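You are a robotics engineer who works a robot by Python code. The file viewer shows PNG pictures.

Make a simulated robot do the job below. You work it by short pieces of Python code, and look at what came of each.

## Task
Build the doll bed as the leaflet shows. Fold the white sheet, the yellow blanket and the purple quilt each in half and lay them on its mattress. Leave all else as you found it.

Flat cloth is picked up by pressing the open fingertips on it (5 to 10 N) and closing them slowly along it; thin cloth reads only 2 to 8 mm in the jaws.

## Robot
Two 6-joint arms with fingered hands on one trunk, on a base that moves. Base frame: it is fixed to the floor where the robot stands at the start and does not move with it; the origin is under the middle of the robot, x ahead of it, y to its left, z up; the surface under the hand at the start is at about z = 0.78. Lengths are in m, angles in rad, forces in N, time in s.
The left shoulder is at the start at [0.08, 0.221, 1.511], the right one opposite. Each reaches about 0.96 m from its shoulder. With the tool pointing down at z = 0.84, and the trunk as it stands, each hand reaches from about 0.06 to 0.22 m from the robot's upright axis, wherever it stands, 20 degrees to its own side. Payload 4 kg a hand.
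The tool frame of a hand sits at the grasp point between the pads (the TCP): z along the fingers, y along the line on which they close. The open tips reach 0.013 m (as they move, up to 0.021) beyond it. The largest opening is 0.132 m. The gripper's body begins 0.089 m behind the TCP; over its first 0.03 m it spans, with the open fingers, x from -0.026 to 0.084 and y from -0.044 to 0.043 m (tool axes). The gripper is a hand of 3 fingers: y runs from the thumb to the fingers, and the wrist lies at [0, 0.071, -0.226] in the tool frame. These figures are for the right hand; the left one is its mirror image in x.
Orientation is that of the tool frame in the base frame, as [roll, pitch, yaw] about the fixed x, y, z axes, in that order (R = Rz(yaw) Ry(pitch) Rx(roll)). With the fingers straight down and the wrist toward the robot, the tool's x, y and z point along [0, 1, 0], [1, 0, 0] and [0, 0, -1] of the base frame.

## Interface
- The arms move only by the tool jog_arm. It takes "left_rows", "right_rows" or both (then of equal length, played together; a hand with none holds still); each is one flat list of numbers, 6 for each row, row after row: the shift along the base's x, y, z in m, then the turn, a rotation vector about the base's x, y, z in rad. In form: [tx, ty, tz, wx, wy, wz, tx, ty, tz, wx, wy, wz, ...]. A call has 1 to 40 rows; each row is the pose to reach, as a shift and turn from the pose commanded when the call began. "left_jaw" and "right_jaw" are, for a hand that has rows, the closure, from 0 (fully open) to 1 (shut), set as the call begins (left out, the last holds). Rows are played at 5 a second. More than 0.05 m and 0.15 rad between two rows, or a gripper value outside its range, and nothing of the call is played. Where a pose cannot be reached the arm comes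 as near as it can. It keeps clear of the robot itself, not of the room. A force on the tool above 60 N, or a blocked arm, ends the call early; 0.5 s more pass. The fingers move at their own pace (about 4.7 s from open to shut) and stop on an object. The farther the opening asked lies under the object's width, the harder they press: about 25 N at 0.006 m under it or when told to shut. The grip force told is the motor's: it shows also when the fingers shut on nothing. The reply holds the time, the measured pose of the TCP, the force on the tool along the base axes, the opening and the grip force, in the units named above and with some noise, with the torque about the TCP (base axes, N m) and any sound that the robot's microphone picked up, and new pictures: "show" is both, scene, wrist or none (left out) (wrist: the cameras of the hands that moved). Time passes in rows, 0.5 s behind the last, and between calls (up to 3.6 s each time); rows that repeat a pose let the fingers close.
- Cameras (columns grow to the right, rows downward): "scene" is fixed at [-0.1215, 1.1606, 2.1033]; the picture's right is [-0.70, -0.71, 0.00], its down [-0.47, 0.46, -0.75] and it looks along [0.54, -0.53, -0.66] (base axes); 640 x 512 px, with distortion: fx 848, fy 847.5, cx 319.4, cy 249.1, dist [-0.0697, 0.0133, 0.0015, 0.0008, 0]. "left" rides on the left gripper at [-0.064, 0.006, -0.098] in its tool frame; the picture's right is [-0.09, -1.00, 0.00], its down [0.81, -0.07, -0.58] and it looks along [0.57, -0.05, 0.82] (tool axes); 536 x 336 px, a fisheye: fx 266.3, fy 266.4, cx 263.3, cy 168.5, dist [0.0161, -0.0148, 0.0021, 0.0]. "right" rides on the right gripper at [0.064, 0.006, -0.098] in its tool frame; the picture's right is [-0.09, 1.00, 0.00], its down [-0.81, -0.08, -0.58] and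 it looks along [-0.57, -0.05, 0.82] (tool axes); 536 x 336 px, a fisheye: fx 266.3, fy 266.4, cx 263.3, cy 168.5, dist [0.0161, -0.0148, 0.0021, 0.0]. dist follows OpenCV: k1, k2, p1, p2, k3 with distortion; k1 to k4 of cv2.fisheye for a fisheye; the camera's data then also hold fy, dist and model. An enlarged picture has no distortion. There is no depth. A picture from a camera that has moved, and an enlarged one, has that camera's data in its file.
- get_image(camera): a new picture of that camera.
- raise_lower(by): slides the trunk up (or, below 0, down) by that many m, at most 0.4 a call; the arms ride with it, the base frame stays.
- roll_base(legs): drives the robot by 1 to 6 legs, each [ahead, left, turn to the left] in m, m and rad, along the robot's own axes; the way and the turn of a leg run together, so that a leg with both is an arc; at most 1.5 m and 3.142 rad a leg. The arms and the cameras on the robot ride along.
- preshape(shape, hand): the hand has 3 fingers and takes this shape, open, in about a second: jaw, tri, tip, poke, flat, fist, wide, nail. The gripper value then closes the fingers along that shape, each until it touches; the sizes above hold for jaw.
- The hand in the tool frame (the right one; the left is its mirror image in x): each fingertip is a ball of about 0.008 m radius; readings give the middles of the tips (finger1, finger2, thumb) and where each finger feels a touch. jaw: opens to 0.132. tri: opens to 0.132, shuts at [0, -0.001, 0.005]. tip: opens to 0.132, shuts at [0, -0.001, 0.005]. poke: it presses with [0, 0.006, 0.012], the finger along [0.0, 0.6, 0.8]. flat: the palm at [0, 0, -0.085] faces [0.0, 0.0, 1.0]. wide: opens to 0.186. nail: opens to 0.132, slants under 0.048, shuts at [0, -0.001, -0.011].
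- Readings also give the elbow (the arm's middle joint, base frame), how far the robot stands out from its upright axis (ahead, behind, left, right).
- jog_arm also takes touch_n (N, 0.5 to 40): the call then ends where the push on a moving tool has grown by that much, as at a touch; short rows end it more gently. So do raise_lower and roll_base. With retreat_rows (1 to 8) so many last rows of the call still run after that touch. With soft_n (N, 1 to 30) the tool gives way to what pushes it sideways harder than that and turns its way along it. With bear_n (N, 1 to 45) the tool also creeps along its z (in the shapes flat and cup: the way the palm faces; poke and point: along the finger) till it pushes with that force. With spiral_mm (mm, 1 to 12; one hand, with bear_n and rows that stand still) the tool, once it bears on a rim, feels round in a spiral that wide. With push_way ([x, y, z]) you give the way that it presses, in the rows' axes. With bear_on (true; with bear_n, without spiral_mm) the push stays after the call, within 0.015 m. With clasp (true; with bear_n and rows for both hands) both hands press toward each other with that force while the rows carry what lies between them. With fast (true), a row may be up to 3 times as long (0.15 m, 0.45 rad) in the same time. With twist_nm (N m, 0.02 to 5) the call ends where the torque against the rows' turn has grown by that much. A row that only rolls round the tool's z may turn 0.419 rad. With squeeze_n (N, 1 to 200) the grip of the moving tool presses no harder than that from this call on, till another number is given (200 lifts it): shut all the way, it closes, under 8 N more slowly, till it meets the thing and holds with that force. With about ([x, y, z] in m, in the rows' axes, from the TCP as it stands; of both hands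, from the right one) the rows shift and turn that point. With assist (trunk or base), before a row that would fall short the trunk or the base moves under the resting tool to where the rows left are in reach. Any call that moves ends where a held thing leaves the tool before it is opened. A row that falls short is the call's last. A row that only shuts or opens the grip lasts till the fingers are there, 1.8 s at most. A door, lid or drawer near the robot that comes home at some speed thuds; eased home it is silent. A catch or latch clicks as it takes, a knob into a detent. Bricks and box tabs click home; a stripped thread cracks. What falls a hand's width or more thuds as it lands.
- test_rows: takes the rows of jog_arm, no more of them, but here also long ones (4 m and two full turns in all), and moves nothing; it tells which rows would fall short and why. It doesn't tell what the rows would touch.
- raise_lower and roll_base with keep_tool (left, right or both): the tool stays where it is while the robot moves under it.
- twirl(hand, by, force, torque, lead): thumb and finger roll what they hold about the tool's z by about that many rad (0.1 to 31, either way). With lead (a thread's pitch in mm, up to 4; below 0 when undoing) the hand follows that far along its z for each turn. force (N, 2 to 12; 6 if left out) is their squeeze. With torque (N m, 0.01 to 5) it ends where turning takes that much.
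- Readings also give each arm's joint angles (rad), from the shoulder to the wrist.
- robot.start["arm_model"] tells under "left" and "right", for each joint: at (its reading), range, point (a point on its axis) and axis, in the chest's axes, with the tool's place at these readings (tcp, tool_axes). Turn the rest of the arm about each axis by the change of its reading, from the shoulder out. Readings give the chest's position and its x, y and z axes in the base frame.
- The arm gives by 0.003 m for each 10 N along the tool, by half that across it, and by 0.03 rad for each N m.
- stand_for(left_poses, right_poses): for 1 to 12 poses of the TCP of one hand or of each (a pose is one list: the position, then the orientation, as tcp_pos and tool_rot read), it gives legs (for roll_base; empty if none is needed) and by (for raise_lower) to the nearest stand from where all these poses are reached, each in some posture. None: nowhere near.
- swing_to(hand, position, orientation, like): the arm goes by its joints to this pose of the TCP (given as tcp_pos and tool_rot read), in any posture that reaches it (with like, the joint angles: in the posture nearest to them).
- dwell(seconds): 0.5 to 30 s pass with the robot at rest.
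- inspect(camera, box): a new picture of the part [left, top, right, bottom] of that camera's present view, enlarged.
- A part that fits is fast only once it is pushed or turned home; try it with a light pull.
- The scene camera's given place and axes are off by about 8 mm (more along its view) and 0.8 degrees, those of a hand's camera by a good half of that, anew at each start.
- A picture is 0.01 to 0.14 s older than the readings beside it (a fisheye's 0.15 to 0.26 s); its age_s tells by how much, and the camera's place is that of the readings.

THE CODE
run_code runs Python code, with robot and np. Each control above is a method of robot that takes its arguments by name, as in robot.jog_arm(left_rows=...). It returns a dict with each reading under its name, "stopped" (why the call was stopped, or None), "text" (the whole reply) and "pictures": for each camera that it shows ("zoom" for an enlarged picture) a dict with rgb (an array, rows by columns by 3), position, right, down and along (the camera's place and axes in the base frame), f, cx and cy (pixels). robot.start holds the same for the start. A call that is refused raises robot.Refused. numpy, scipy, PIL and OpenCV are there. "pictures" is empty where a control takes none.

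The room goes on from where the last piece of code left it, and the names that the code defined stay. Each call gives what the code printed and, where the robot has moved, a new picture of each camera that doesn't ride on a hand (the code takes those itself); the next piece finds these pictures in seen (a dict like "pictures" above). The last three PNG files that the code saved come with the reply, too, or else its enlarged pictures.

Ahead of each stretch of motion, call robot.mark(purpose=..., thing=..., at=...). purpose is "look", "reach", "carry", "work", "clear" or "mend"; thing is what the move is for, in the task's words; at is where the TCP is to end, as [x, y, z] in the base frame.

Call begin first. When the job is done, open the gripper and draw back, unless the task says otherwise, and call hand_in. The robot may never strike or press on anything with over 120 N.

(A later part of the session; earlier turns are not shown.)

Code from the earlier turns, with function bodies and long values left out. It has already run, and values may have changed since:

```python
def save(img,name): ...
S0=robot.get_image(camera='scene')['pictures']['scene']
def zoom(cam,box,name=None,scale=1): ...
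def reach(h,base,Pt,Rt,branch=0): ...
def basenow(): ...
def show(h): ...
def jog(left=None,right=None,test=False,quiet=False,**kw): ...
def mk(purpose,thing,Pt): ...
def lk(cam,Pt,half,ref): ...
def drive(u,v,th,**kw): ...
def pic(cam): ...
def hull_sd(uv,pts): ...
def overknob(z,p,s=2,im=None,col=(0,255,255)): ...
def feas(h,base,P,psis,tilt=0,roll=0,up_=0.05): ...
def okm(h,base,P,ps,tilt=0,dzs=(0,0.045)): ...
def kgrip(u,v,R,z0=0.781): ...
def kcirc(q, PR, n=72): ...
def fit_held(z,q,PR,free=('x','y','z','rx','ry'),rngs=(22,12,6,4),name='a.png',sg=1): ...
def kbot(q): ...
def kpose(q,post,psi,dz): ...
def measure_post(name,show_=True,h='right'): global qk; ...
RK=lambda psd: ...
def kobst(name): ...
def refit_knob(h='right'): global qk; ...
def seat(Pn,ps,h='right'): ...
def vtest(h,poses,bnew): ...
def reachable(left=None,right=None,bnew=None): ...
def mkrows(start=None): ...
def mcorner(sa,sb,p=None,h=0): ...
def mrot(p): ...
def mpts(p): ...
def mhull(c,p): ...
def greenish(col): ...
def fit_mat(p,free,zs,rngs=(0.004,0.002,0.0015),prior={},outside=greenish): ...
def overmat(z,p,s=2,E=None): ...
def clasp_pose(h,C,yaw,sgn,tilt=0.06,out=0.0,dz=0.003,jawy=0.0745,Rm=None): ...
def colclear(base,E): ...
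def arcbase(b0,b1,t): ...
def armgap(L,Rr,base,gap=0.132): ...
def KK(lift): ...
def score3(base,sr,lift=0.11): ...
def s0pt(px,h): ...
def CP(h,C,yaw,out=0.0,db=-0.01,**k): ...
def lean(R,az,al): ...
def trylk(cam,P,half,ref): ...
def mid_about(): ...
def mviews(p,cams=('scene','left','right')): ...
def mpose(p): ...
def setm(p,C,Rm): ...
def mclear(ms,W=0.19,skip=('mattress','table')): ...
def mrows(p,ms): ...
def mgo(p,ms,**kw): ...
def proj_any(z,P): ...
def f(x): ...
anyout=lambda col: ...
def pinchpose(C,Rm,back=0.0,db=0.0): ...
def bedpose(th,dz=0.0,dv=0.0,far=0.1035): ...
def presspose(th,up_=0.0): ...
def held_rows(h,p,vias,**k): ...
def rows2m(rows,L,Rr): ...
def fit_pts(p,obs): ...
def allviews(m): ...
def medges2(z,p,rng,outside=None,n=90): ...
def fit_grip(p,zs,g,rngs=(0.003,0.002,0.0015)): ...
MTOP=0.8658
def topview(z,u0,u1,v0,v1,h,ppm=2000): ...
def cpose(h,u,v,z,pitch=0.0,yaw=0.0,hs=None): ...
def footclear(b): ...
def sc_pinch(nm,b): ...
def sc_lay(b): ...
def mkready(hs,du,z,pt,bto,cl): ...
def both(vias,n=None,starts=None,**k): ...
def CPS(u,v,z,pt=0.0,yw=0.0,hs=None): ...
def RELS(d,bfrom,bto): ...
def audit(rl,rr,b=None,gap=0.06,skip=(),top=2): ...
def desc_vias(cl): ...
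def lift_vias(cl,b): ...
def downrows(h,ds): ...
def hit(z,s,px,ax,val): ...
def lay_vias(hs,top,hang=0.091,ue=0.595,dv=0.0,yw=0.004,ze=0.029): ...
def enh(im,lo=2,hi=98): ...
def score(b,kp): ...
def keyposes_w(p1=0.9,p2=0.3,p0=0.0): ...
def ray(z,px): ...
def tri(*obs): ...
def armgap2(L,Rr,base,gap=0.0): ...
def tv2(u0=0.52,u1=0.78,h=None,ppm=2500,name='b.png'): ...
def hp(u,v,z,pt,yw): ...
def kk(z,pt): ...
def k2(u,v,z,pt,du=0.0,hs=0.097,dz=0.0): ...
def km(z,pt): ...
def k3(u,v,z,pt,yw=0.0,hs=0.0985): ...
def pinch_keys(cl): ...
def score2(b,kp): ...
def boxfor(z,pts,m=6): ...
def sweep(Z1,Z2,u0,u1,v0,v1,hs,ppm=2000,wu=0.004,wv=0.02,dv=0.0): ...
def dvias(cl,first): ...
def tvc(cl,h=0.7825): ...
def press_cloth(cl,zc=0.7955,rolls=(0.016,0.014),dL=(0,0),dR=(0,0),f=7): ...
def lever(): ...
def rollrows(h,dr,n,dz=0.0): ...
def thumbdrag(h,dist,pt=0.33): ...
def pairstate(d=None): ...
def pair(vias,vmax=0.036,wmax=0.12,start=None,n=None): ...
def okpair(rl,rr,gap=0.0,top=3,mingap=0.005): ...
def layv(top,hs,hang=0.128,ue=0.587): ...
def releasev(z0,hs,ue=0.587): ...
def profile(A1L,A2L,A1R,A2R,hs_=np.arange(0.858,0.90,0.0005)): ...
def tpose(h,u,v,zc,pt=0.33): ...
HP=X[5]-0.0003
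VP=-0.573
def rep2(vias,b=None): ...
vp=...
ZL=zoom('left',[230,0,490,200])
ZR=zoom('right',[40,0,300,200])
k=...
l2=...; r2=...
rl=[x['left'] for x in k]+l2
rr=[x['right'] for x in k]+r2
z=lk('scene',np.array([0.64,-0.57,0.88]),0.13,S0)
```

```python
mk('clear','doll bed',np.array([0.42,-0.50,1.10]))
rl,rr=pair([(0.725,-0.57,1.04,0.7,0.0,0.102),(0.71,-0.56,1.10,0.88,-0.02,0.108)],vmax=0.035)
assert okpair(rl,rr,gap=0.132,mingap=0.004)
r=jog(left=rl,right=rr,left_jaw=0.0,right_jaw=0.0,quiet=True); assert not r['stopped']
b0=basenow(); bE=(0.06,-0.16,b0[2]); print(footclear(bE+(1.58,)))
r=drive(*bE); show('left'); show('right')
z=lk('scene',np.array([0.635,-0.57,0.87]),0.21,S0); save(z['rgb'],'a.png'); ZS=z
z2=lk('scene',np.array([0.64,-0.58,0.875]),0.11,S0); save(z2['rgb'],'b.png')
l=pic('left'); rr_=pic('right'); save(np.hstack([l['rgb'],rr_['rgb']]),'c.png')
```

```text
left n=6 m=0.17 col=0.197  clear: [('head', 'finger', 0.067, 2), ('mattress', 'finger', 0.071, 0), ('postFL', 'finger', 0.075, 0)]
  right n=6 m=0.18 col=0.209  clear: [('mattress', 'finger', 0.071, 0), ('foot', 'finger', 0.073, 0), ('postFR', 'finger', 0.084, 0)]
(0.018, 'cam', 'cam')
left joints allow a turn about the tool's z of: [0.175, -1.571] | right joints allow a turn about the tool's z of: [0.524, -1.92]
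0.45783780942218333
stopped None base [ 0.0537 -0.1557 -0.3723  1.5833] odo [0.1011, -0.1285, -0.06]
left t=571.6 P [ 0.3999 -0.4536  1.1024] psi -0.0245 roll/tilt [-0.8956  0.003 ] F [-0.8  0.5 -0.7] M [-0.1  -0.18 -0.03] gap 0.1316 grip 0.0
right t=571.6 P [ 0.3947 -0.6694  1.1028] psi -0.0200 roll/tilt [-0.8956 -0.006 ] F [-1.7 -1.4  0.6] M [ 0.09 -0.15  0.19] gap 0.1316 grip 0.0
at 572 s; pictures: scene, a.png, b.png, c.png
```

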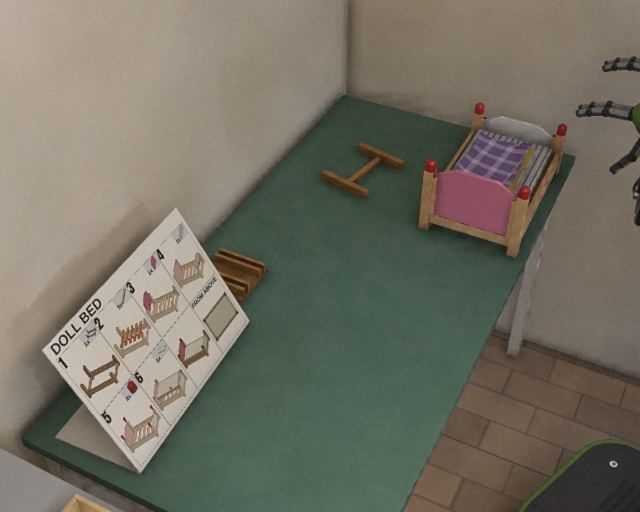

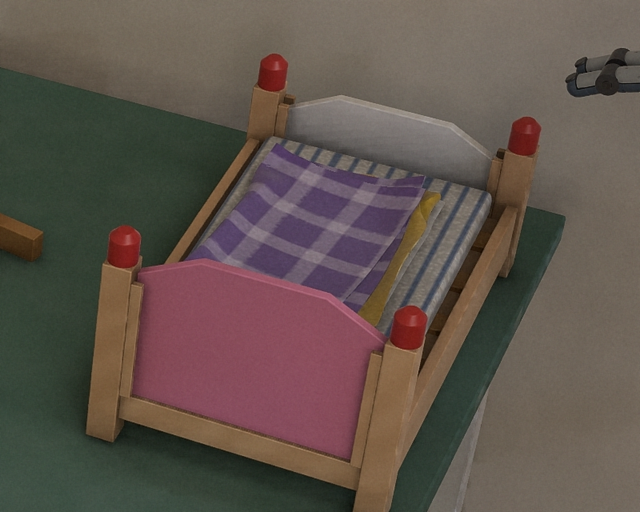

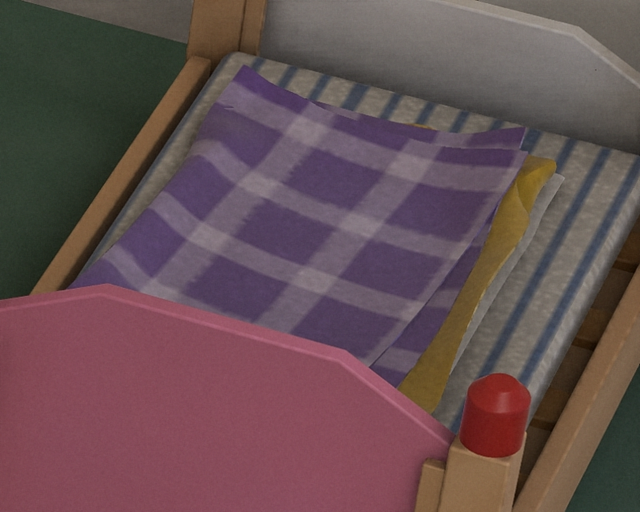

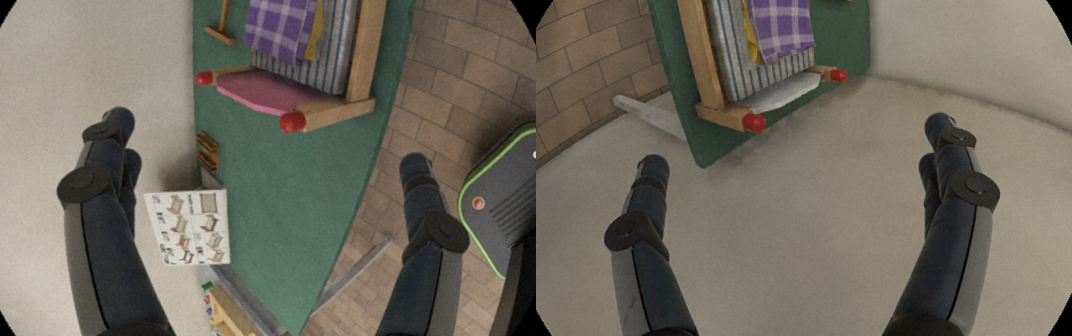

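```python
from PIL import Image
r = robot.get_image(camera="scene")
Image.fromarray(r["pictures"]["scene"]["rgb"]).resize((1280,1024), Image.LANCZOS).save("final_scene.png")
print(r["text"][:1500])
```

```text
taken
at 572 s; pictures: final_scene.png
```

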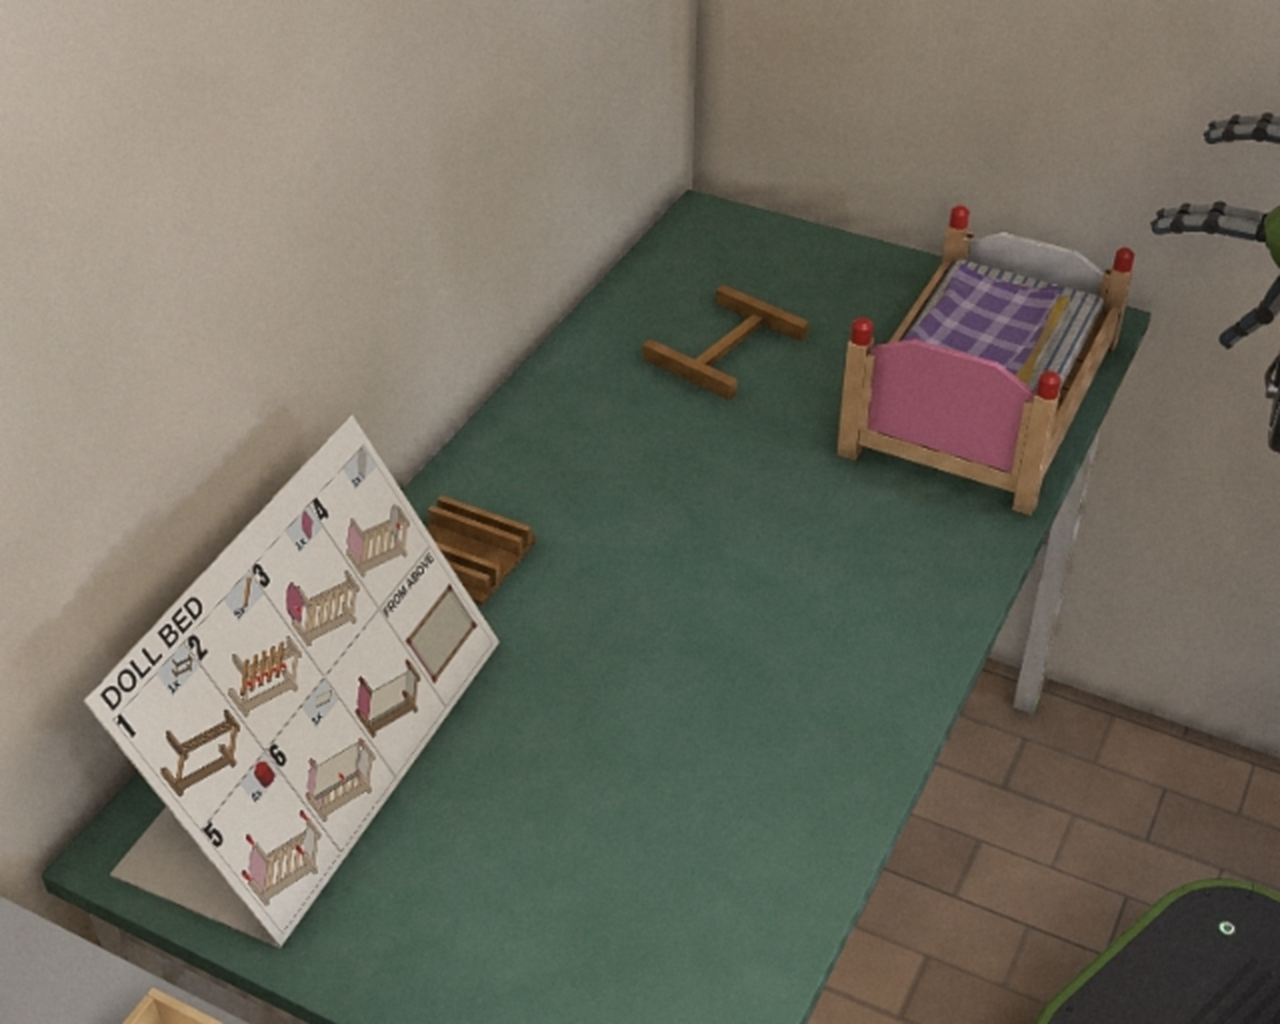

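Request:
hand_in()

```text
Handed in.
```

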